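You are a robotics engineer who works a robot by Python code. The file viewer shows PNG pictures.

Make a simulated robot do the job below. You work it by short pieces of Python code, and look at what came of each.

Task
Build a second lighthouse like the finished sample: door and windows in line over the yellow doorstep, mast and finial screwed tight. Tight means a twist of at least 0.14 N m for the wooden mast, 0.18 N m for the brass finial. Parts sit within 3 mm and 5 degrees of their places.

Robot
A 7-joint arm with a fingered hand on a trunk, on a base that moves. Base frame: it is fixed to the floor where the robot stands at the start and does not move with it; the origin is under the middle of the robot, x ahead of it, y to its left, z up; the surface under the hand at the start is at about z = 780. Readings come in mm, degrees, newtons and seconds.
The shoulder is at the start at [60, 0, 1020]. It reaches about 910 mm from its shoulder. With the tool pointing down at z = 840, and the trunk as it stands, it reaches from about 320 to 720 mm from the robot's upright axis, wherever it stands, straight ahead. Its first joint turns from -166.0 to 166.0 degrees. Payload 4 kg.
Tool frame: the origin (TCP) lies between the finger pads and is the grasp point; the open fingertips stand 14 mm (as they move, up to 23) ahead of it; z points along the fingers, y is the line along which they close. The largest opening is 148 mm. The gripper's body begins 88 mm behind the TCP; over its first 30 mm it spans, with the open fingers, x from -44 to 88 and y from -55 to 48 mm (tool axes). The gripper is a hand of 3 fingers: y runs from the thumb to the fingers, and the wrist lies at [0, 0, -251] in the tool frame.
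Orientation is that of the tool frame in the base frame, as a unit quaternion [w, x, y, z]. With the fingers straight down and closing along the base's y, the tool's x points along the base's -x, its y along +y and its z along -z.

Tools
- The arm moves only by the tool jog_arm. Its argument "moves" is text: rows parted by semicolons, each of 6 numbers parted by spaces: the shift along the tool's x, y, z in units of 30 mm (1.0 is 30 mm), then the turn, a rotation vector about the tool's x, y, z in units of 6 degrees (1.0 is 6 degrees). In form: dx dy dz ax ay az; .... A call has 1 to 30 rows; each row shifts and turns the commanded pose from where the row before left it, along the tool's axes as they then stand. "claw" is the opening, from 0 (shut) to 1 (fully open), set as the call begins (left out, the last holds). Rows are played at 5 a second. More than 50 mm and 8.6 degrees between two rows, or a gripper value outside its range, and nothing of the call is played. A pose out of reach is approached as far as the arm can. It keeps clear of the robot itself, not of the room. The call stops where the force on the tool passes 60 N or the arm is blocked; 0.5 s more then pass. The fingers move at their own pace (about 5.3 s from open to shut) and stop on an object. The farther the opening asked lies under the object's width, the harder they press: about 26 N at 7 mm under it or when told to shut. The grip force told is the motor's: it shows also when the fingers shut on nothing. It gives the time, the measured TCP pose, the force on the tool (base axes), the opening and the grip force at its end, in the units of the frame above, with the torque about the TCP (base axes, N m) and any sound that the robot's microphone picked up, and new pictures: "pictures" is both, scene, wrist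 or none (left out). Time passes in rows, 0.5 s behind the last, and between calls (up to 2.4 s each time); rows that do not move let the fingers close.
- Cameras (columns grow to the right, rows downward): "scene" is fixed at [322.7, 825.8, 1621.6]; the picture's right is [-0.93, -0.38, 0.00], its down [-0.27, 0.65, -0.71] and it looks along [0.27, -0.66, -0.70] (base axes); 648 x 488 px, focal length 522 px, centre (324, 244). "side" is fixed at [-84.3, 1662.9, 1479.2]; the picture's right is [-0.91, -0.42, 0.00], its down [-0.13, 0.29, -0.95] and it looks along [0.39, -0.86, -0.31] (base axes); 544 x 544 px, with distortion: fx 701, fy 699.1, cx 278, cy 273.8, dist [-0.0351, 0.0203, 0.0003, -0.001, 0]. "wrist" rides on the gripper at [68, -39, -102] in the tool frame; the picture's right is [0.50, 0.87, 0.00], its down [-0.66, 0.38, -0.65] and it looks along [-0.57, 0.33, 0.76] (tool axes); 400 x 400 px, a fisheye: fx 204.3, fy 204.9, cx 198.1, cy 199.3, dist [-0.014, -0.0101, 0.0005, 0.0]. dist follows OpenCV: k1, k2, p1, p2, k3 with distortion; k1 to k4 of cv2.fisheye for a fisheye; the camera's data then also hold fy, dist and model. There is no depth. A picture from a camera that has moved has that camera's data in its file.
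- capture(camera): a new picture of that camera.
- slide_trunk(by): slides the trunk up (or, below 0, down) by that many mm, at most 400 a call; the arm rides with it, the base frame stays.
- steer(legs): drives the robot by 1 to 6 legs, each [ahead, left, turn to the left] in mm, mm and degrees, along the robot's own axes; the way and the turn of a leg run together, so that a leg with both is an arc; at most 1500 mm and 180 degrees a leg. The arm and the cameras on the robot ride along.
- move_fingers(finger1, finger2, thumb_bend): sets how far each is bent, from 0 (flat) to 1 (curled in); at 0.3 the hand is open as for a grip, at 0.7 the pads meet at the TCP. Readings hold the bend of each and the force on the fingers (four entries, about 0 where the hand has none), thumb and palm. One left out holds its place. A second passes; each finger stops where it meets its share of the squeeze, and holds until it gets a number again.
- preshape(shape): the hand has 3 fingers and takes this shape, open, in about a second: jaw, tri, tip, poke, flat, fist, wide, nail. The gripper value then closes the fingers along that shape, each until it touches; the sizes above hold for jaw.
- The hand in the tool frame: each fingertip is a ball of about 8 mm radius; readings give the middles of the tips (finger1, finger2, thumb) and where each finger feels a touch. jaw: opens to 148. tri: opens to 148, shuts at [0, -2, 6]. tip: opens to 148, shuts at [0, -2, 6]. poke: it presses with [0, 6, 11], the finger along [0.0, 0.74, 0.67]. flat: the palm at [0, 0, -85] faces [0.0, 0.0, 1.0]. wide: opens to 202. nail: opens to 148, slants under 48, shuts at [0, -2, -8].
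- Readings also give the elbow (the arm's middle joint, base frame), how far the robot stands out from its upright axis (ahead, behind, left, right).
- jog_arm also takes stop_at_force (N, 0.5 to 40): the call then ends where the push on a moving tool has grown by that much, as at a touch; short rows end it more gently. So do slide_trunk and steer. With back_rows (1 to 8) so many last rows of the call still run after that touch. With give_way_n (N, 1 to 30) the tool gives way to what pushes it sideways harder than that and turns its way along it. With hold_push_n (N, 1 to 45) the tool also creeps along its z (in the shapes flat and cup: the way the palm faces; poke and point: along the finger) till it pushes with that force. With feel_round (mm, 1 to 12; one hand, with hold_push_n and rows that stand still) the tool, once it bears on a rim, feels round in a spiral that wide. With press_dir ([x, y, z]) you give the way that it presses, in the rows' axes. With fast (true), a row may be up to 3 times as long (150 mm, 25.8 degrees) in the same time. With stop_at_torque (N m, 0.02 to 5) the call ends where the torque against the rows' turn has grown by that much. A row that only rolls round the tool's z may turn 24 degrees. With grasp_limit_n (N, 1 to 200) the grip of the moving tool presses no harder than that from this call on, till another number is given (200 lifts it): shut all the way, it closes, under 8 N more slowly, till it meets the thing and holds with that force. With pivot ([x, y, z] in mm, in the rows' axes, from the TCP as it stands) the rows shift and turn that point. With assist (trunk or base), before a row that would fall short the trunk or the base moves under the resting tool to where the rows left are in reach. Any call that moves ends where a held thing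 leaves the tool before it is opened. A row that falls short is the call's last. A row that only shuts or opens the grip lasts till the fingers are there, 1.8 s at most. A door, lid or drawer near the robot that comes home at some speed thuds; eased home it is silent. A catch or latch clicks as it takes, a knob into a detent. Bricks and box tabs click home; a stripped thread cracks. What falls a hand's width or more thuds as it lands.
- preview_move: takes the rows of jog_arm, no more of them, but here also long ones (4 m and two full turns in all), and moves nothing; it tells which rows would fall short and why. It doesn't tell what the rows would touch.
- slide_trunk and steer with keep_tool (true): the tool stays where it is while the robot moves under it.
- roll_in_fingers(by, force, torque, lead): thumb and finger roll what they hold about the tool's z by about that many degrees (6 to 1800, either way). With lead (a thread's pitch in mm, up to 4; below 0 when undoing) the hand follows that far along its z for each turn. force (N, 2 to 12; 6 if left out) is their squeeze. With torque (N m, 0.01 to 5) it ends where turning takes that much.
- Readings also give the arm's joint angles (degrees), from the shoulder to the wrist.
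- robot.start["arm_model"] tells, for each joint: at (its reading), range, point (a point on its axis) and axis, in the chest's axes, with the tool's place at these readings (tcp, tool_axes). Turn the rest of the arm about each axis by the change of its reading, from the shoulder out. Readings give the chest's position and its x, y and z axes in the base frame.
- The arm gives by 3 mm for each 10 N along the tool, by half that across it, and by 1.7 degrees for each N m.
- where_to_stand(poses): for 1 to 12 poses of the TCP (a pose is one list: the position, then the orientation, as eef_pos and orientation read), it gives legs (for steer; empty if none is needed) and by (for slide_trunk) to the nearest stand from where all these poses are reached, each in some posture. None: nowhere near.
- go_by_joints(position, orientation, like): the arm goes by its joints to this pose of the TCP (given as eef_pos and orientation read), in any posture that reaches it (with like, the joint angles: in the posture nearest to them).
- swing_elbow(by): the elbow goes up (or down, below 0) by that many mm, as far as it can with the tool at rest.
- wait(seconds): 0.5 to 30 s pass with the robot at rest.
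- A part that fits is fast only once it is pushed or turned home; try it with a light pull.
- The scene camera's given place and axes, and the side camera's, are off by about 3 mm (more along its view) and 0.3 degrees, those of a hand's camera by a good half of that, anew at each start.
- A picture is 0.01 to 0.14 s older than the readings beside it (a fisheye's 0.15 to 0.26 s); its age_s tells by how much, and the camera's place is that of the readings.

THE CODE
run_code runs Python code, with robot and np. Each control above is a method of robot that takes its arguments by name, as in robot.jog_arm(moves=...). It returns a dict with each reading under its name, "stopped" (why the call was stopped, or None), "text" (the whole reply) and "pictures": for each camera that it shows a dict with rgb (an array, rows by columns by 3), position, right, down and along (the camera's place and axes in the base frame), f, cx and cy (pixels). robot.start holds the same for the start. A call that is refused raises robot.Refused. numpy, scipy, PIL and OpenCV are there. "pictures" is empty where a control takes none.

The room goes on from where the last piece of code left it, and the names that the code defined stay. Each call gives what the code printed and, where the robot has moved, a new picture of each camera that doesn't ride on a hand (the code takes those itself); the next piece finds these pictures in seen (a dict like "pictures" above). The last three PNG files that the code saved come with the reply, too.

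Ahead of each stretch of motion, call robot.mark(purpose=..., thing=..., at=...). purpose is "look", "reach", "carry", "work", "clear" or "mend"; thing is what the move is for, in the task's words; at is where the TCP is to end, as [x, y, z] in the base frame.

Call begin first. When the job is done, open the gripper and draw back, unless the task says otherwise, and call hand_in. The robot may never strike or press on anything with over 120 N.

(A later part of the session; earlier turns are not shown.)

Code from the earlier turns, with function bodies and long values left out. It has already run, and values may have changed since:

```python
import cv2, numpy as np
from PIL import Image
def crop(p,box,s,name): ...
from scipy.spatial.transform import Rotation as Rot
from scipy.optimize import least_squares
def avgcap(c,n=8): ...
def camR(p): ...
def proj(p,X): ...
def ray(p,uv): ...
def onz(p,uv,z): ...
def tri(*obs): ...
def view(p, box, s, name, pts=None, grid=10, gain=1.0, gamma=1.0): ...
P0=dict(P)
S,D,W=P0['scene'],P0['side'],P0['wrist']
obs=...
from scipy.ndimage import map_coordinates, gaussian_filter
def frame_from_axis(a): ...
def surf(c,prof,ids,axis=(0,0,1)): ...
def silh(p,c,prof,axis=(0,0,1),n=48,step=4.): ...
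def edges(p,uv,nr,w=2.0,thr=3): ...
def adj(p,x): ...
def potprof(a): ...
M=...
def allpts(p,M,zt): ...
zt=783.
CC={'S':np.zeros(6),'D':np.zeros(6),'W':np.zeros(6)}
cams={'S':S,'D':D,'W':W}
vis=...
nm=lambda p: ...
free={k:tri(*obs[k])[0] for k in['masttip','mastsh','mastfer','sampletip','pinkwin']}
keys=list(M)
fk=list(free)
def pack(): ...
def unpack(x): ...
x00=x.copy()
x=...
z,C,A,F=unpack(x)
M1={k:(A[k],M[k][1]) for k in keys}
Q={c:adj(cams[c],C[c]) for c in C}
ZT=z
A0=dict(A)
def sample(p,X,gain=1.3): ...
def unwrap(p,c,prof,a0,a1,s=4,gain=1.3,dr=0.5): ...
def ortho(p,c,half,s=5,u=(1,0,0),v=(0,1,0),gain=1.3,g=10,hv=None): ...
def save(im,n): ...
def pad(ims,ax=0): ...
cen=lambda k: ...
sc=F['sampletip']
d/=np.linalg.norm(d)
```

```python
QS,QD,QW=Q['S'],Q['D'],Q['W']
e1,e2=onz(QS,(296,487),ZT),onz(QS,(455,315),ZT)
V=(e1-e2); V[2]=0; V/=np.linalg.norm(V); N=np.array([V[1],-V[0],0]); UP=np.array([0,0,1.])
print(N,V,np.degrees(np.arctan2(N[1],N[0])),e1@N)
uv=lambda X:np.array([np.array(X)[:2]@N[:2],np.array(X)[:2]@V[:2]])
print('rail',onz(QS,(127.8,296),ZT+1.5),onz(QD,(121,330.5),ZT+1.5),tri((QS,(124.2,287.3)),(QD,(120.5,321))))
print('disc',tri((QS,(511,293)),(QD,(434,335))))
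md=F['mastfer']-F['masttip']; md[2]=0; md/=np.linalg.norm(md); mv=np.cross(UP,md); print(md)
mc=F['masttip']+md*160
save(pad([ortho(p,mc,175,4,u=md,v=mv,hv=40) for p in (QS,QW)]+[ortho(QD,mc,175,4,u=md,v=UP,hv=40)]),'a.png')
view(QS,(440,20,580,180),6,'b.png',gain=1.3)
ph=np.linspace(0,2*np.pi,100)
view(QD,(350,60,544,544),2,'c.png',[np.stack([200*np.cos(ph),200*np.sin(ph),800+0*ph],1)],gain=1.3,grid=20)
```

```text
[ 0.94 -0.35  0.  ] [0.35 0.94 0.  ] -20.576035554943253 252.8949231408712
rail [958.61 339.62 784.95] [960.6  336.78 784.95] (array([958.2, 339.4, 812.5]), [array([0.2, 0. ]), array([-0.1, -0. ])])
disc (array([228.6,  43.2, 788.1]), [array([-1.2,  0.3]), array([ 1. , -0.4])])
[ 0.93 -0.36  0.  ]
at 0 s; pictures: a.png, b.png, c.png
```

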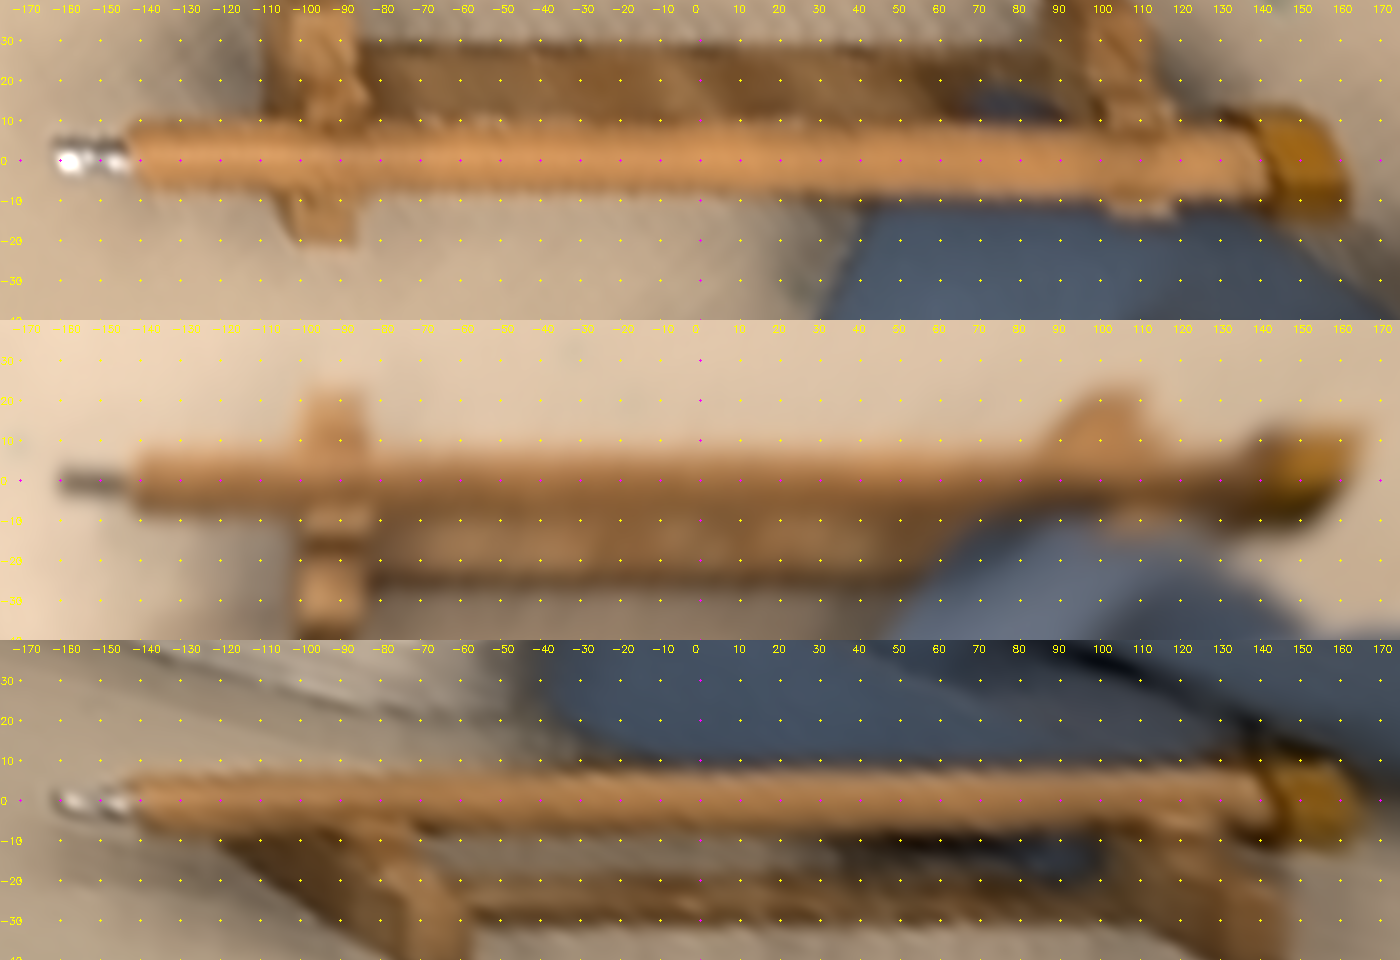

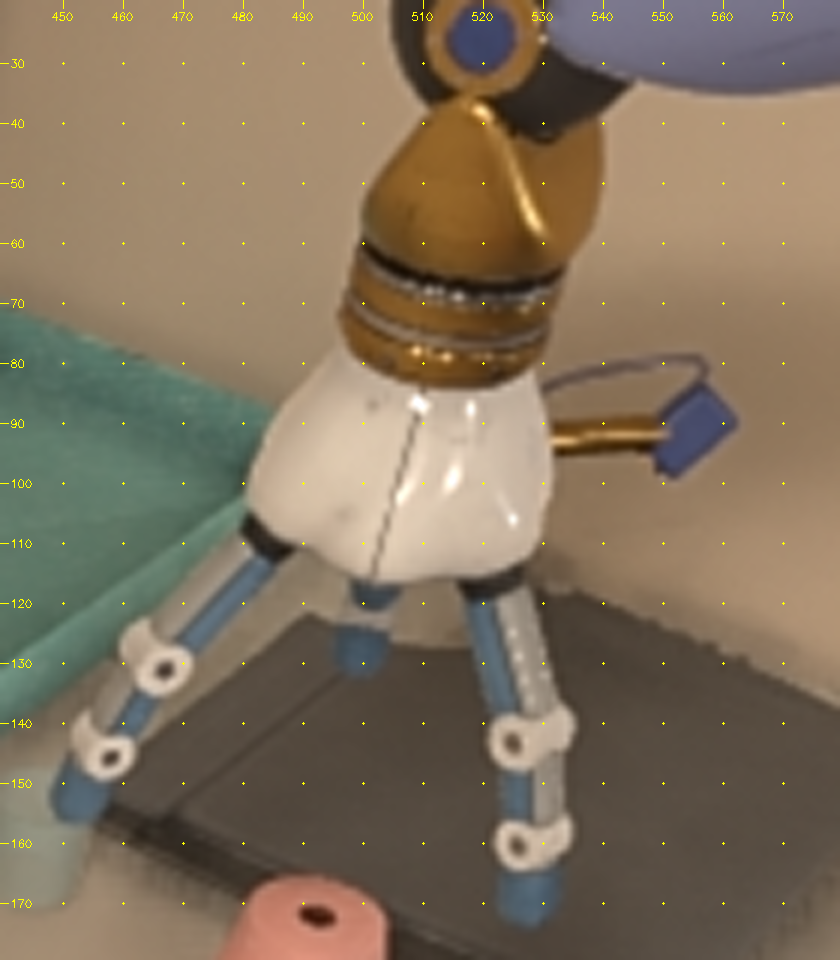

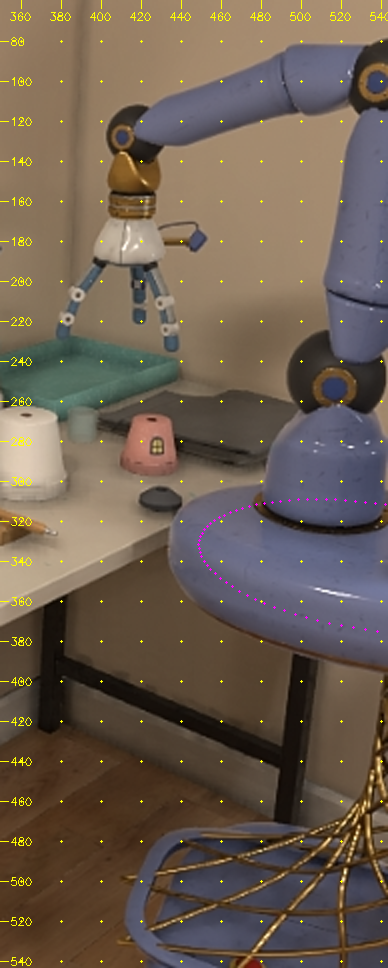

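```python
from scipy.spatial.transform import Slerp, RotationSpline
from scipy.interpolate import CubicSpline, PchipInterpolator
AM=robot.start['arm_model']; q0=np.array(AM['at']); QR=np.array(AM['range'])
def fk(q,full=False):
    R=np.eye(3); t=np.zeros(3); pts=[]
    for i in range(7):
        p=np.array(AM['point'][i]); pts.append(R@p+t)
        Ri=Rot.from_rotvec(np.array(AM['axis'][i])*np.radians(q[i]-q0[i])).as_matrix()
        t=t+R@(p-Ri@p); R=R@Ri
    o=(R@np.array(AM['tcp'])+t, R@np.array(AM['tool_axes']).T)
    return o+(np.array(pts),) if full else o
def Rz(a): return Rot.from_euler('z',a,degrees=True).as_matrix()
def ik(p,R,qs,ch=(0,0,1020.6),hd=0):
    pc=Rz(hd).T@(np.array(p)-np.array(ch)); Rc=Rz(hd).T@R
    def f(q):
        a,b=fk(q); return np.r_[a-pc,200*Rot.from_matrix(b@Rc.T).as_rotvec(),0.02*(q-qs)]
    s=least_squares(f,np.clip(qs,QR[:,0]+.1,QR[:,1]-.1),bounds=(QR[:,0],QR[:,1])); return s.x,np.linalg.norm(s.fun[:6])
def q2R(q): return Rot.from_quat([q[1],q[2],q[3],q[0]]).as_matrix()
def R2q(R): q=Rot.from_matrix(R).as_quat(); return [float(q[3]),float(q[0]),float(q[1]),float(q[2])]
last=robot.start
def pose(r=None):
    r=r or last; return np.array(r['eef_pos'],float),q2R(r['orientation'])
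def toolR(az,tilt,roll=0):
    # tool z tilted from straight down by tilt toward azimuth az; roll 0: tool x on the upper/far side
    d=np.array([np.cos(np.radians(az)),np.sin(np.radians(az)),0]); t=np.radians(tilt)
    z=d*np.sin(t)-UP*np.cos(t); x=d*np.cos(t)+UP*np.sin(t)
    return np.stack([x,np.cross(z,x),z],1)@Rz(roll)
def path(wps,start=None,mm=30,deg=7,blend=True,ease=True):
    W_=[start or pose()]+[(np.array(p,float),R) for p,R in wps]
    L=[max(np.linalg.norm(b[0]-a[0])/mm,np.degrees(Rot.from_matrix(a[1].T@b[1]).magnitude())/deg,1e-3) for a,b in zip(W_,W_[1:])]
    s=np.r_[0,np.cumsum(L)]; Pp=np.array([w[0] for w in W_]); sl=Slerp(s,Rot.from_matrix([w[1] for w in W_]))
    fp=PchipInterpolator(s,Pp) if (blend and len(W_)>2) else (lambda t:np.stack([np.interp(t,s,Pp[:,k]) for k in range(3)],-1))
    tt=np.linspace(0,s[-1],400); PP=fp(tt); RR=sl(tt)
    c=np.r_[0,np.cumsum(np.maximum(np.linalg.norm(np.diff(PP,axis=0),axis=1)/mm,np.degrees((RR[:-1].inv()*RR[1:]).magnitude())/deg)+1e-9)]
    n=max(1,int(np.ceil(c[-1]-1e-3))); w=np.ones(n)
    if ease and n>=3: w=np.ones(n+1); w[0]=w[-1]=.5
    t=np.clip(np.interp(np.r_[0,np.cumsum(w)]/w.sum()*c[-1],c,tt),0,s[-1])
    return list(zip(fp(t),sl(t).as_matrix()))
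def rows(ps):
    return [np.r_[a[1].T@(b[0]-a[0])/30,np.degrees(Rot.from_matrix(a[1].T@b[1]).as_rotvec())/6] for a,b in zip(ps,ps[1:])]
def txt(rs): return '; '.join(' '.join('%.4f'%v for v in r) for r in rs)
def sim(ps,qs=None,ch=None,hd=None,every=3):
    qs=np.array(last['joint angles'] if qs is None else qs,float); ch=last['chest position'] if ch is None else ch; hd=last['robot x, y, heading'][2] if hd is None else hd
    for i,(p,R) in enumerate(ps):
        qs,e=ik(p,R,qs,ch,hd)
        if i%every==0 or i==len(ps)-1: print(i,p.round(),qs.round(),round(e,1),'elbow',(Rz(hd)@fk(qs,1)[2][3]+ch).round())
    return qs
maz=np.degrees(np.arctan2(md[1],md[0])); mtip=F['masttip'].copy(); mtip[2]=811.3
gp=mtip+md*37
for roll in (90,-30):
    Rg=toolR(maz,70,roll); print(roll,Rg.round(2))
    pg=gp-6*Rg[:,2]
    ps=path([(pg-50*Rg[:,2]+UP*30,Rg),(pg,Rg)],mm=40,deg=8); q=sim(ps)
    print(robot.preview_move(moves=txt(rows(ps)))['text'])
    fer=mtip+md*319
    ps2=path([(fer+288*(-md*np.cos(np.radians(a))+UP*np.sin(np.radians(a))),toolR(maz,90-a,roll)) for a in (20,40,65,90)],start=ps[-1]); q=sim(ps2,q)
```

```text
90 [[-0.36 -0.32  0.88]
 [-0.93  0.12 -0.34]
 [ 0.   -0.94 -0.34]]
0 [ 339. -102. 1023.] [  -4.  -10.  -22.  121.   -4.   69. -105.] 0.0 elbow [  37.  -15. 1358.]
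3 [ 339.  -15. 1012.] [-11. -18.  -2. 132. -16.  59. -86.] 0.0 elbow [  -9.  -15. 1352.]
6 [340.  55. 980.] [-15. -16.  21. 142. -35.  51. -60.] 0.0 elbow [   0.   -3. 1354.]
9 [341.  94. 932.] [-15.   3.  44. 147. -65.  60. -25.] 8.3 elbow [  98.   36. 1355.]
12 [344. 108. 875.] [-13.  55.  60. 147. -92. 113.   2.] 24.4 elbow [ 333.   96. 1197.]
15 [388.  91. 813.] [ -12.   65.   42.  147. -115.  115.    3.] 11.0 elbow [ 364.   93. 1136.]
would fall short: row 9, 10, 11, 12, 13, 14 (row 9: joint 4 at its end (1 is at the shoulder); short by 18.0 mm and 7.0 degrees; the last pose is in reach with the trunk moved by -300.0 mm; with assist the robot looks for a place from which the rows are in reach)
fingertips at the last pose, as now bent (base frame): [[355.0, 29.0, 774.0], [406.0, 161.0, 774.0], [420.0, 80.0, 890.0]]
0 [388.  91. 813.] [ -12.   65.   42.  147. -115.  115.    3.] 11.0 elbow [ 364.   93. 1136.]
3 [398.  88. 883.] [  -2.   56.   58.  147. -107.  115.  -11.] 26.5 elbow [ 349.   41. 1192.]
6 [426.  77. 961.] [  34.   61.  100.  147. -106.  113.  -48.] 12.7 elbow [ 322. -133. 1189.]
9 [ 477.   57. 1025.] [ 48.  67. 118. 130. -96. 107. -77.] 0.0 elbow [ 289. -203. 1166.]
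12 [ 542.   32. 1072.] [  44.   68.  119.  101.  -88.  109. -100.] 0.0 elbow [ 302. -190. 1162.]
15 [ 617.    3. 1095.] [  29.   65.  110.   56.  -85.  115. -127.] 0.0 elbow [ 338. -115. 1176.]
17 [ 657.  -13. 1099.] [   8.   59.   79.   13.  -72.  115. -153.] 11.8 elbow [ 355.   -6. 1187.]
-30 [[ 0.46 -0.15  0.88]
 [ 0.36 -0.87 -0.34]
 [ 0.81  0.47 -0.34]]
0 [ 339. -102. 1023.] [  -4.  -10.  -22.  121.   -4.   69. -105.] 0.0 elbow [  37.  -15. 1358.]
3 [ 339.  -40. 1021.] [ -4. -15. -18. 127.   6.  64. -90.] 0.0 elbow [   6.  -16. 1355.]
6 [ 339.   16. 1013.] [ -3. -23. -15. 137.  18.  53. -75.] 0.0 elbow [ -36.  -16. 1345.]
9 [340.  56. 998.] [  5. -28.  -5. 147.  35.  42. -67.] 10.1 elbow [ -64.    7. 1336.]
12 [340.  82. 978.] [ 76. -52.  46. 147.  72.  75. -75.] 55.5 elbow [  23.  247. 1250.]
15 [341.  98. 952.] [ 74. -81.  51. 147.  81.  79. -34.] 91.1 elbow [  -4.  323. 1098.]
18 [342. 105. 921.] [ 42. -84.  84. 147.  62.  30.  51.] 89.0 elbow [-163.  251. 1060.]
21 [343. 108. 884.] [ 40. -84. 108. 147.  27.  17. 128.] 51.4 elbow [-176.  241. 1045.]
24 [375.  97. 826.] [ 52. -84. 120. 147.   1.   4. 172.] 16.7 elbow [-123.  284. 1038.]
25 [388.  91. 813.] [ 58. -84. 125. 147.  72.  -6. 103.] 11.0 elbow [ -97.  300. 1035.]
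would fall short: row 9, 10, 11, 12, 13, 14, 15, 16, 17, 18, 19, 20, 21, 22, 23, 24 (row 9: joint 4 at its end (1 is at the shoulder); short by 8.0 mm and 4.0 degrees; the last pose is in reach with the trunk moved by -300.0 mm; with assist the robot looks for a place from which the rows are in reach)
fingertips at the last pose, as now bent (base frame): [[420.0, 80.0, 890.0], [355.0, 29.0, 774.0], [406.0, 162.0, 774.0]]
0 [388.  91. 813.] [ 59. -82. 126. 147.  76.  -8.  98.] 11.0 elbow [ -91.  302. 1044.]
3 [398.  88. 883.] [ 59. -71. 112. 147. 117.  -9.  41.] 26.5 elbow [ -78.  294. 1115.]
6 [426.  77. 961.] [ 57. -44.  85. 147. 133.  -7. -13.] 12.7 elbow [ -36.  213. 1265.]
9 [ 477.   57. 1025.] [ 36. -13.  54. 130. 145. -29. -52.] 0.0 elbow [  34.   55. 1354.]
12 [ 542.   32. 1072.] [ 34.   8.  49. 101. 155. -55. -74.] 0.0 elbow [ 133.  -16. 1351.]
15 [ 617.    3. 1095.] [ 21.  36.  45.  56. 151. -89. -84.] 0.0 elbow [ 273.  -54. 1278.]
17 [ 657.  -13. 1099.] [   6.   56.   38.   13.  146. -112.  -96.] 11.8 elbow [ 355.   -6. 1187.]
at 0 s; pictures: scene, side
```

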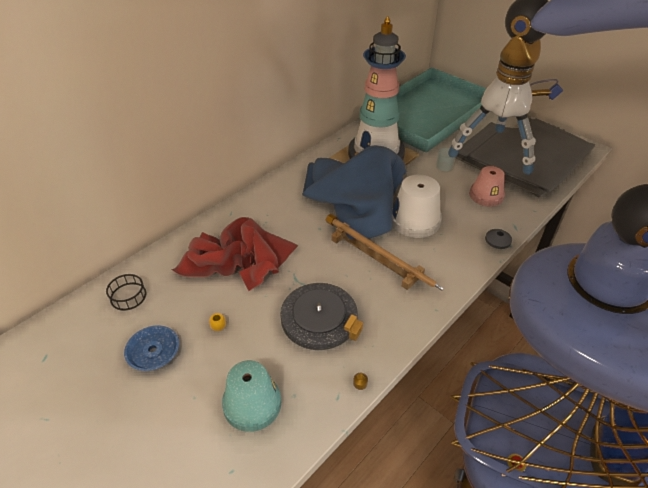

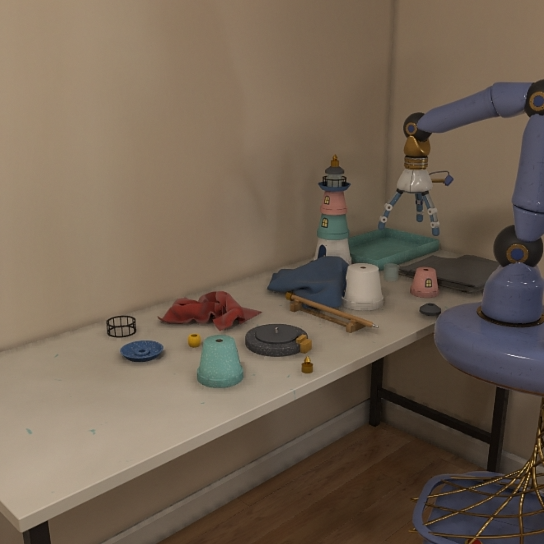

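```python
BC=np.array([571.0,243.7,812.])
Rg=toolR(maz+180,0); hold=np.array([0,-5,5.5]); gp=mtip+md*145; pg=gp-Rg@hold
ps=path([(pg+UP*110,Rg),(pg,Rg)]); q=sim(ps,every=5)
for b0 in (95,):
    R1=toolR(b0,90); p1=BC+UP*(174+35)-R1@hold
    ps2=path([(pg+UP*70,Rg),(p1+UP*30,R1),(p1-UP*30,R1)],start=ps[-1]); q2=sim(ps2,q)
    ps3=path([(BC+UP*179-toolR(b,90)@hold,toolR(b,90)) for b in (b0-50,b0-100,b0-140)],start=ps2[-1]); q3=sim(ps3,q2)
    allp=[ps[0],ps[8],ps[-1]]+ps2[3::3]+[ps2[-1]]+ps3[2::2]
    print(len(allp),robot.preview_move(moves=txt(rows(allp)))['text'])
```

```text
0 [ 339. -102. 1023.] [  -4.  -10.  -22.  121.   -4.   69. -105.] 0.0 elbow [  37.  -15. 1358.]
5 [ 428.  -13. 1005.] [-11.   4. -14. 110.   1.  66. -85.] 0.0 elbow [ 118.    2. 1354.]
10 [496.  55. 916.] [-17.  21. -12. 104.   5.  55. -66.] 0.0 elbow [ 211.   38. 1322.]
14 [496.  55. 817.] [-15.  31. -10. 109.   8.  40. -68.] 0.0 elbow [ 259.   48. 1290.]
0 [496.  55. 817.] [-15.  31. -10. 109.   8.  40. -68.] 0.0 elbow [ 259.   48. 1290.]
3 [496.  55. 889.] [-16.  24. -11. 106.   6.  51. -67.] 0.0 elbow [ 224.   39. 1314.]
6 [505.  74. 939.] [ -7.  28.  -9.  92.  21.  72. -68.] 0.0 elbow [ 247.   18. 1302.]
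9 [524. 118. 982.] [ -2.  34.  -6.  79.  34.  88. -60.] 0.0 elbow [ 280.    4. 1278.]
12 [ 547.  170. 1017.] [  1.  41.  -1.  72.  49.  95. -48.] 0.0 elbow [ 307.   -6. 1252.]
15 [ 566.  216. 1041.] [  4.  45.   3.  73.  64.  94. -40.] 0.0 elbow [ 322.  -14. 1235.]
18 [ 576.  238. 1051.] [  6.  46.   8.  82.  79.  91. -39.] 0.0 elbow [ 326.  -24. 1229.]
21 [576. 239. 991.] [  7.  52.   8.  84.  81.  90. -46.] 0.0 elbow [ 347.  -28. 1198.]
0 [576. 239. 991.] [  7.  52.   8.  84.  81.  90. -46.] 0.0 elbow [ 347.  -28. 1198.]
3 [574. 237. 991.] [  8.  43.   9. 105.  96.  79. -59.] 0.0 elbow [ 314.  -30. 1242.]
6 [572. 236. 991.] [  6.  35.  11. 124. 124.  72. -76.] 0.0 elbow [ 282.  -14. 1276.]
9 [569. 236. 991.] [ -3.  31.  15. 135. 160.  73. -92.] 0.0 elbow [ 262.   20. 1291.]
12 [567. 238. 991.] [  33.   92.   78.  135.  164.   88. -172.] 23.0 elbow [ 362. -151. 1001.]
15 [565. 239. 991.] [  16.   95.   79.  124.  164.  115. -172.] 35.3 elbow [392. -56. 986.]
18 [564. 242. 991.] [  12.   98.   83.  114.  164.  115. -172.] 76.9 elbow [393. -33. 970.]
21 [564. 244. 991.] [   5.  101.   89.   98.  164.  115. -172.] 121.5 elbow [393.  11. 958.]
21 would fall short: row 19, 20 (row 19: joint 2, 6 at its end (1 is at the shoulder); short by 3.0 mm and 14.0 degrees; another posture of the arm reaches the last pose; with assist the robot looks for a place from which the rows are in reach)
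fingertips at the last pose, as now bent (base frame): [[541.0, 210.0, 1063.0], [541.0, 210.0, 921.0], [623.0, 302.0, 992.0]]
at 0 s; pictures: scene, side
```

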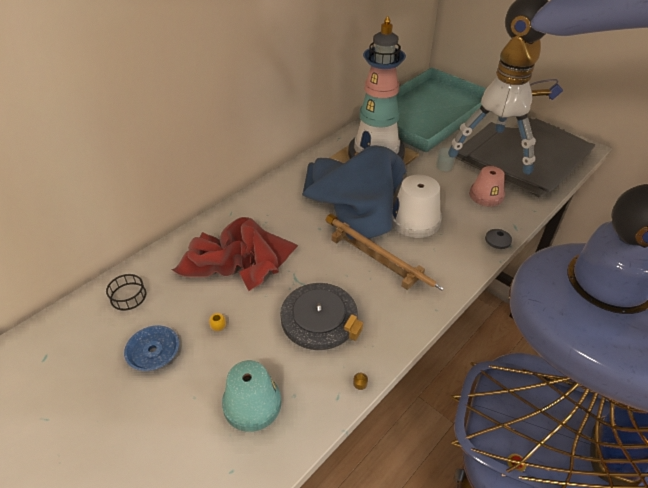

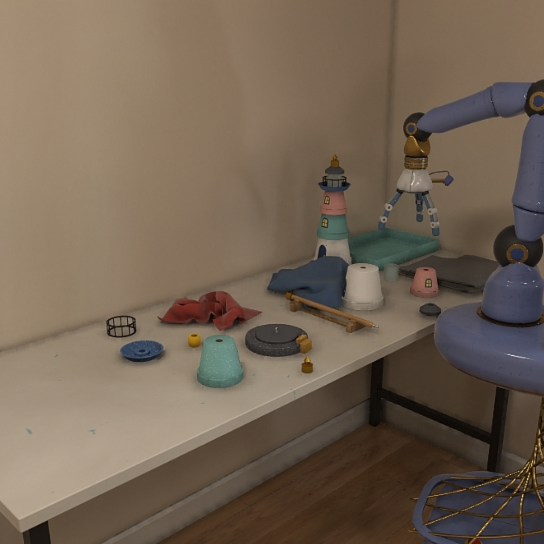

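```python
LOG=[]; WP=[]
def show(r):
    print('stop:',r['stopped'],'| t',r['time_s'],'pos',r['eef_pos'],'q',r['orientation'],'F',r['ft_force'],'T',r['torque'],'open',r['opening'],'grip',r['finger_force'])
    print('  bend',r['bend'],'ff',r['finger forces'],'tips',r['fingertips'],'J',r['joint angles'],'chest',r['chest position'])
    ex={k:v for k,v in r.items() if k not in robot.start}
    if ex: print('  ',ex)
cmd=pose()
def did(r):
    global last; last=r; LOG.append({k:v for k,v in r.items() if k!='pictures'}); show(r); return r
def go(wps,mm=30,deg=7,still=0,start=None,ease=True,blend=True,**kw):
    global cmd
    ps=path(wps,start=start or cmd,mm=mm,deg=deg,ease=ease,blend=blend); rs=rows(ps)+[np.zeros(6)]*still
    for i in range(0,len(rs),30):
        r=did(robot.jog_arm(moves=txt(rs[i:i+30]),**kw))
        if r['stopped']: cmd=pose(); return r
    cmd=ps[-1]; p,R=pose(); print('  err',(p-cmd[0]).round(1),np.degrees(Rot.from_matrix(R@cmd[1].T).as_rotvec()).round(2))
    return r
def snap(n=6):
    o={'S':avgcap('scene',3),'D':avgcap('side',3),'W':avgcap('wrist',n),'r':last}; WP.append(o)
    return [adj(o[c],C[c]) for c in 'SDW']
robot.mark(purpose='reach',thing='wooden mast',at=[float(v) for v in pg])
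r=go([(pg+UP*75,Rg)],claw=0.4)
print(r['text'])
s,d,w=snap()
mprof=[(3,0),(3,17.5),(7,17.51),(7,302),(11.5,302.01),(11.5,319)]
def outline(p,c,prof,axis=(0,0,1)): return surf(c,prof,silh(p,c,prof,axis)[0],axis)
view(w,(0,0,400,400),3,'a.png',[outline(w,mtip,mprof,md)]+allpts(w,M1,ZT),grid=0,gain=1.2)
print(WP[-1]['W']['position'],pose()[1].T@(WP[-1]['W']['position']-pose()[0]))
```

```text
stop: None | t 2.5 pos [497.1, 55.8, 894.1] q [0.0, 0.183, 0.983, -0.001] F [0.1, -0.4, -0.3] T [0.01, -0.05, 0.01] open 57.5 grip 0.1
  bend [0.54, 0.54, 0.54] ff [0.0, 0.0, 0.1, 0.0, 0.0, 0.1] tips [[31.5, 18.9, 5.7], [-32.1, 19.1, 6.5], [0.3, -37.1, 6.3]] J [-15.9, 23.2, -10.5, 105.5, 5.2, 51.8, -65.9] chest [-0.0, -0.3, 1020.6]
   {"joints allow a turn about the tool's z of": [280.0, -160.0]}
  err [0.9 0.9 2.3] [-0.11  0.02  0.09]
time_s: 2.5
eef_pos: [497.1, 55.8, 894.1]
orientation: [0.0, 0.183, 0.983, -0.001]
ft_force: [0.1, -0.4, -0.3]
torque: [0.01, -0.05, 0.01]
opening: 57.5
finger_force: 0.1
shape: jaw
bend: [0.54, 0.54, 0.54]
finger forces: [0.0, 0.0, 0.1, 0.0, 0.0, 0.1]
fingertips: [[31.5, 18.9, 5.7], [-32.1, 19.1, 6.5], [0.3, -37.1, 6.3]]
joint angles: [-15.9, 23.2, -10.5, 105.5, 5.2, 51.8, -65.9]
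elbow: [219.8, 39.4, 1314.2]
joints allow a turn about the tool's z of: [280.0, -160.0]
trunk travel left (down, up): [-455.0, 135.0]
robot x, y, heading: [-0.1, 2.0, 0.2]
stands out: [570.0, 285.0, 328.0, 261.0]
chest position: [-0.0, -0.3, 1020.6]
chest axes: [[1.0, 0.0, 0.0], [0.0, 1.0, 0.0], [0.0, 0.0, 1.0]]
[419.2  45.2 995.4] [  68.83  -38.12 -101.25]
at 2 s; pictures: scene, side, a.png
```

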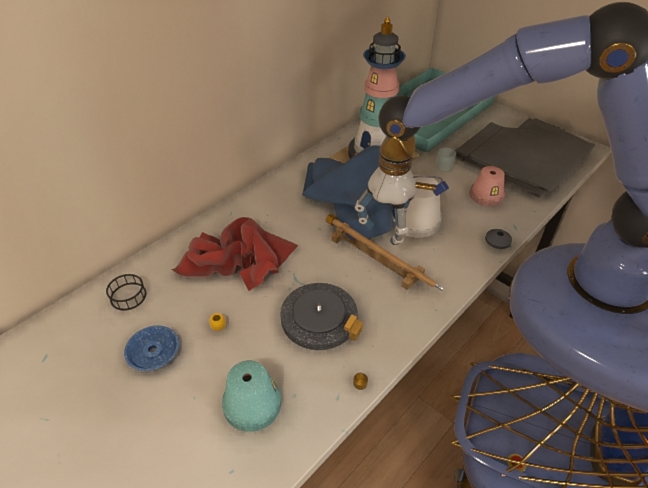

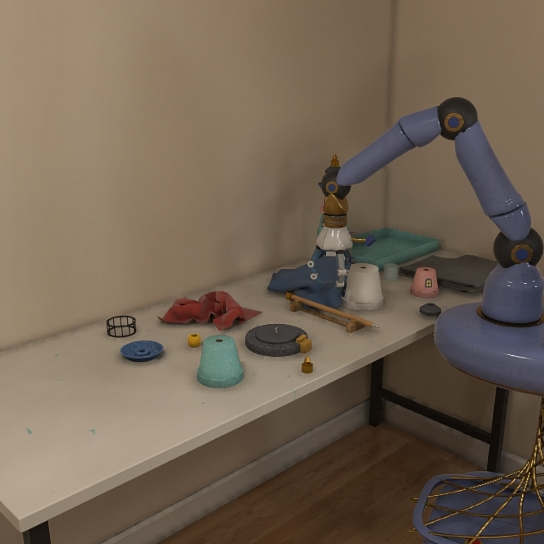

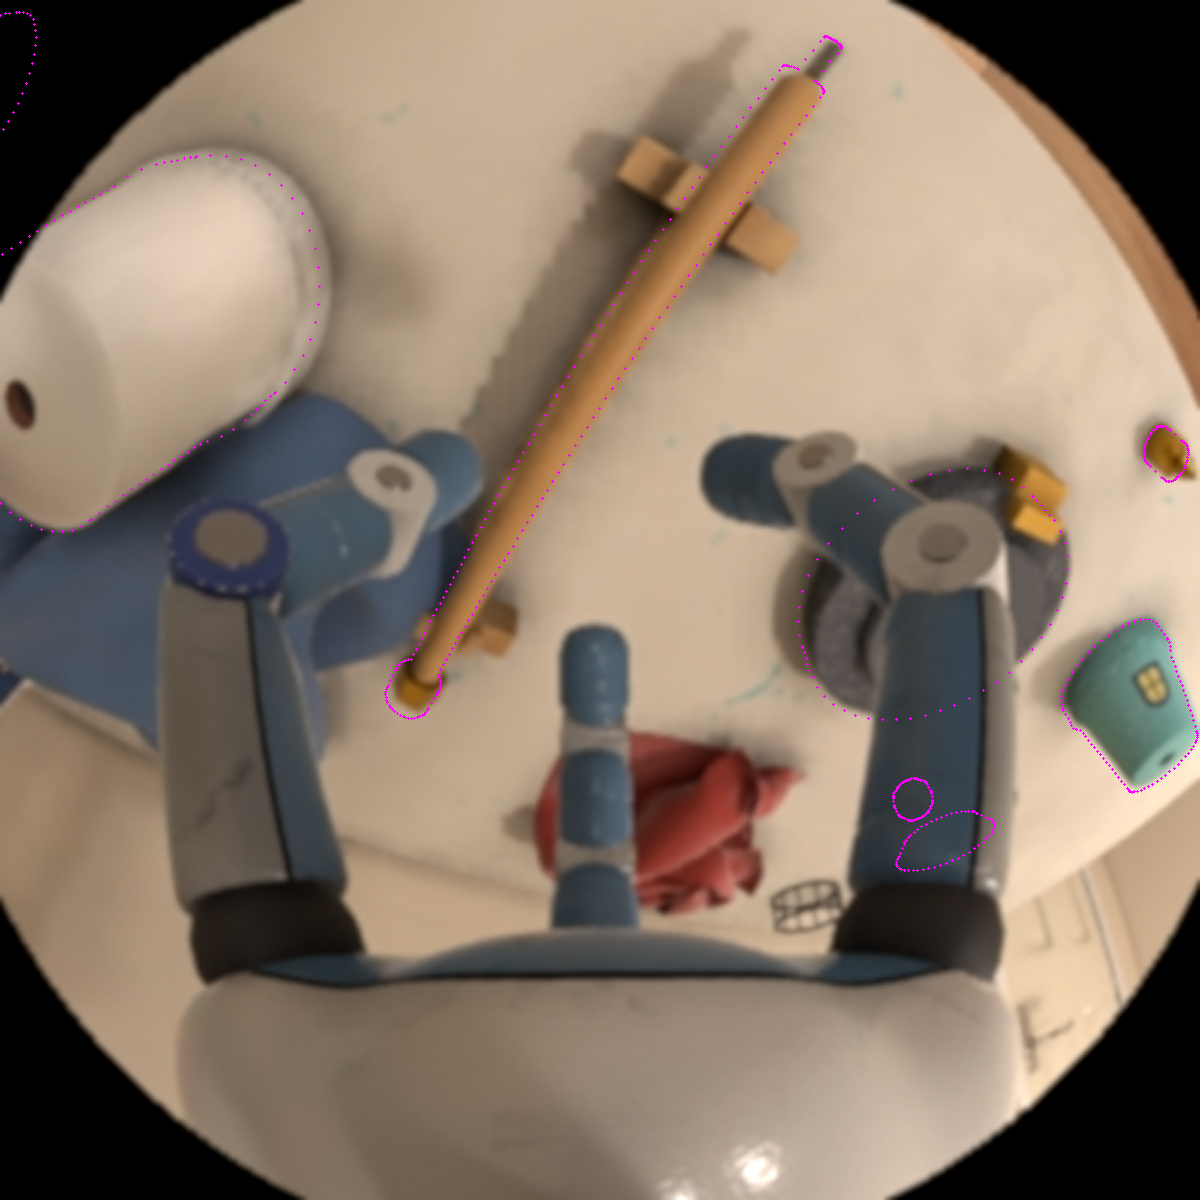

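```python
R0=np.diag([-1.,1,-1]); p0=np.array([339.4,-100.6,1025.4])
camT=R0.T@(P0['wrist']['position']-p0); camRt=camR(P0['wrist'])@R0
def wpose(w):
    R=camR(w).T@camRt; return w['position']-R@camT,R
def tpose(): return wpose(robot.capture(camera='wrist')['pictures']['wrist'])
cmd=(cmd[0]+p0-np.array(robot.start['eef_pos']),cmd[1]); print(cmd[0],tpose()[0],np.degrees(Rot.from_matrix(tpose()[1]@cmd[1].T).as_rotvec()))
def handmask(w,r,extra=2):
    # rough mask of the fingers and palm in a wrist picture
    p,R=wpose(w); wa=adj(w,C['W']); m=np.zeros((400,400),np.uint8)
    for t in r['fingertips']:
        t=np.array(t); rr=np.hypot(*t[:2]); e=np.r_[t[:2]/rr,0]
        rm=np.interp(rr,[8,37,82,110],[40,54,68,80]); rd=np.interp(rr,[8,37,82,110],[20,45,80,100])
        J=[e*35+[0,0,-90],e*rm+[0,0,-35],e*rd+[0,0,-9],t]
        for a,b in zip(J,J[1:]):
            for s in np.linspace(0,1,14):
                X=p+R@(a+(b-a)*s); u=proj(wa,X)[0]; cv2.circle(m,(int(u[0]),int(u[1])),int(204*12/np.linalg.norm(X-w['position'])+extra),1,-1)
    m[306:,50:345]=1; yy,xx=np.mgrid[:400,:400]; m[np.hypot(xx-198,yy-199)>219]=1
    return m
def sphere_sil(p,c,rad,n=36):
    d=c-p['position']; L=np.linalg.norm(d); Fm=frame_from_axis(d); ph=np.linspace(0,2*np.pi,n,endpoint=False)
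    rr=rad*np.sqrt(1-(rad/L)**2); return c-d/L*rad*rad/L+rr*(np.cos(ph)[:,None]*Fm[:,0]+np.sin(ph)[:,None]*Fm[:,1])
class Fit:
    def __init__(s): s.v={}; s.pr={}; s.terms=[]; s.pts=[]
    def par(s,k,v,sd): s.v[k]=np.array(v,float).ravel(); s.pr[k]=(s.v[k].copy(),np.ones(len(s.v[k]))*sd)
    def run(s,free,terms=None,pts=None,ws=(2,1.5,1.2),extra=None):
        terms=s.terms if terms is None else terms; pts=s.pts if pts is None else pts
        def un(x):
            v=dict(s.v); i=0
            for k in free: n=len(s.v[k]); v[k]=x[i:i+n]; i+=n
            return v
        x=np.concatenate([s.v[k] for k in free])
        for w_ in ws:
            v=un(x); E=[]
            for T in terms:
                if 'g' not in T['p']: edges(T['p'],np.zeros((1,2)),np.array([[1.,0]]))
                p=adj(T['p'],v[T['c']]); c,prof,ax=T['m'](v); ids,u,nr=silh(p,c,prof,ax); e,ok=edges(p,u,nr,w_,T.get('thr',2))
                H,W_=p['rgb'].shape[:2]; ok&=(u[:,0]>2)&(u[:,0]<W_-3)&(u[:,1]>2)&(u[:,1]<H-3)
                if 'mask' in T['p'] and not T.get('nomask'): ok&=T['p']['mask'][np.clip(u[:,1].round().astype(int),0,H-1),np.clip(u[:,0].round().astype(int),0,W_-1)]==0
                if 'sel' in T: ok&=T['sel'](ids,u,nr)
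                if ok.any(): E.append((T,ids[ok],e[ok],nr[ok]))
            def res(x,split=False):
                v=un(x); cache={}; r=[]
                def cam(p,c):
                    if id(p) not in cache: cache[id(p)]=adj(p,v[c])
                    return cache[id(p)]
                for T,ids,e,nr in E:
                    c,prof,ax=T['m'](v); r.append(((proj(cam(T['p'],T['c']),surf(c,prof,ids,ax))-e)*nr).sum(1)/T.get('sd',0.8))
                if split: return r
                for p,c,f,u,sd in pts: r.append((proj(cam(p,c),f(v))[0]-u)/sd)
                for k in free: r.append((v[k]-s.pr[k][0])/s.pr[k][1])
                if extra: r.append(np.ravel(extra(v)))
                return np.concatenate(r)
            sol=least_squares(res,x,loss='soft_l1',f_scale=0.7,max_nfev=25,x_scale=np.concatenate([np.minimum(s.pr[k][1],3) for k in free])); x=sol.x
        s.v=un(x); s.E=E; s.rms=[(T['c'],len(r),round(float(np.sqrt(np.mean(r**2))),2)) for (T,*_),r in zip(E,res(x,True))]
        s.sd=un(np.sqrt(np.diag(np.linalg.pinv(sol.jac.T@sol.jac))))
        return s.v
G=Fit()
for c,s_ in(('S',1),('D',1),('W',.6)): G.par(c,np.zeros(6),np.array([3,3,5,.3,.3,.3])*s_); G.v[c]=C[c].copy()
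G.par('zt',[ZT],5)
for k in keys: G.par(k,A0[k],6)
G.v['white'][2:]=[58.5,18,55,41.5,105]; G.v['pink'][2:]=[41,13,38.5,27,72]
G.par('mast',[*mtip,maz],[4,4,4,1]); G.par('mdim',[3,17.5,7,302,11,319],[.5,2,1,3,1,3])
mp=lambda a:[(a[0],0),(a[0],a[1]),(a[2],a[1]+.01),(a[2],a[3]),(a[4],a[3]+.01),(a[4],a[5])]
azv=lambda a:np.array([np.cos(np.radians(a)),np.sin(np.radians(a)),0])
ontab=lambda k:(lambda v:([v[k][0],v[k][1],v['zt'][0]],M[k][1](v[k][2:]),(0,0,1)))
lying=lambda v:(v['mast'][:3],mp(v['mdim']),azv(v['mast'][3]))
W['mask']=handmask(W,robot.start); W1=WP[0]['W']; W1['mask']=handmask(W1,WP[0]['r'])
for k in keys:
    for c in vis[k]: G.terms.append(dict(p=cams[c],c=c,m=ontab(k)))
for k in ['white','teal','base','fin']: G.terms.append(dict(p=W1,c='W',m=ontab(k)))
for p,c in((S,'S'),(D,'D'),(W,'W'),(W1,'W')): G.terms.append(dict(p=p,c=c,m=lying))
for k in['white','pink','teal','roof','bead']:
    for p,u in obs[k]: G.pts.append((p,nm(p),(lambda k:lambda v:[v[k][0],v[k][1],v['zt'][0]+v[k][-1]])(k),u,0.3))
G.par('tiprad',[8,0,0],[.5,.3,.3])
def tipterms(w,r,rr):
    p,R=wpose(w); out=[]
    for a in (30,150,270):
        e=azv(a); X=p+R@(e*rr+[0,0,6]); dirn=proj(w,X)[0]-proj(w,p+R@(e*np.interp(rr,[8,37,82],[20,45,80])+[0,0,-9]))[0]; dirn/=np.linalg.norm(dirn)
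        def m(v,e=e):
            X=p+R@(e*(rr+v['tiprad'][1])+[0,0,6+v['tiprad'][2]]); return X,[(v['tiprad'][0],-.5),(v['tiprad'][0],-.49)],X-w['position']
        out.append(dict(p=w,c='W',m=m,nomask=1,sel=(lambda dn:lambda ids,u,nr:(nr@dn>0.15)&(ids[:,0]==0))(dirn)))
    return out
G.terms+=tipterms(W,robot.start,81.9)+tipterms(W1,WP[0]['r'],37.0)
import time; t0=time.time()
v=G.run(list(G.v),ws=(2.5,1.8,1.3)); print(time.time()-t0,G.rms)
for k in v: print(k,v[k])
def sync():
    global C,ZT,M1
    C={c:G.v[c] for c in 'SDW'}; ZT=G.v['zt'][0]; M1={k:(G.v[k],M[k][1]) for k in keys}
sync()
def tview(p,c,box,s,name,terms=None,**kw):
    q=adj(p,C[c]); return view(q,box,s,name,[outline(q,*T['m'](G.v)) for T in (terms or G.terms) if T['p'] is p],grid=0,gain=kw.get('gain',1.2))
tview(W1,'W',(0,0,400,400),3,'a.png'); tview(W,'W',(0,0,400,400),3,'b.png')
save(unwrap(adj(W1,C['W']),*ontab('teal')(G.v)[:2],150,330),'c.png')
```

```text
[496.37  55.81 893.9 ] [496.59  56.56 893.41] [-0.25 -0.05  0.12]
6.39436411857605 [('S', 93, 0.51), ('D', 86, 0.5), ('W', 85, 0.49), ('S', 83, 0.3), ('D', 97, 0.3), ('S', 89, 0.48), ('D', 91, 0.45), ('W', 69, 0.49), ('S', 54, 0.35), ('D', 55, 0.33), ('W', 41, 0.53), ('S', 48, 0.2), ('D', 59, 0.36), ('W', 60, 0.46), ('S', 60, 0.5), ('D', 84, 0.61), ('W', 92, 0.31), ('S', 72, 0.41), ('D', 69, 0.54), ('W', 56, 0.23), ('S', 60, 0.19), ('D', 60, 0.22), ('S', 61, 0.54), ('D', 71, 0.47), ('W', 65, 0.56), ('W', 68, 0.44), ('W', 84, 0.32), ('W', 24, 0.44), ('W', 60, 0.35), ('S', 233, 0.46), ('D', 211, 0.6), ('W', 224, 0.5), ('W', 196, 0.5), ('W', 22, 0.42), ('W', 21, 0.45), ('W', 22, 0.31), ('W', 14, 0.85), ('W', 22, 0.78), ('W', 21, 0.52)]
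S [ 0.04  5.93 -4.09  0.25  0.29 -0.29]
D [ -5.39   5.48 -14.13   0.14   0.11  -0.06]
W [-0.47 -0.57  5.54  0.17 -0.13  0.19]
zt [773.69]
white [ 474.04 -104.1    58.93   20.94   55.96   42.6   105.59]
teal [612.86 466.    50.45  17.72  46.99  33.15  88.06]
pink [ 332.28 -259.69   40.54   12.84   38.8    27.06   72.39]
base [576.76 249.45  75.64  20.95]
saucer [838.51 439.98  38.87  50.27  14.64]
bead [753.95 341.96  15.25  26.14]
roof [ 279.65 -104.04   29.58   10.68   15.65   25.26]
fin [450.99 356.15  12.58  14.96]
glass [ 457.49 -342.49   22.59   44.76]
mast [363.07 107.04 800.93 -21.26]
mdim [  1.24  19.75   6.66 300.37  10.93 316.55]
tiprad [ 8.37 -2.45 -0.08]
at 2 s; pictures: a.png, b.png, c.png
```

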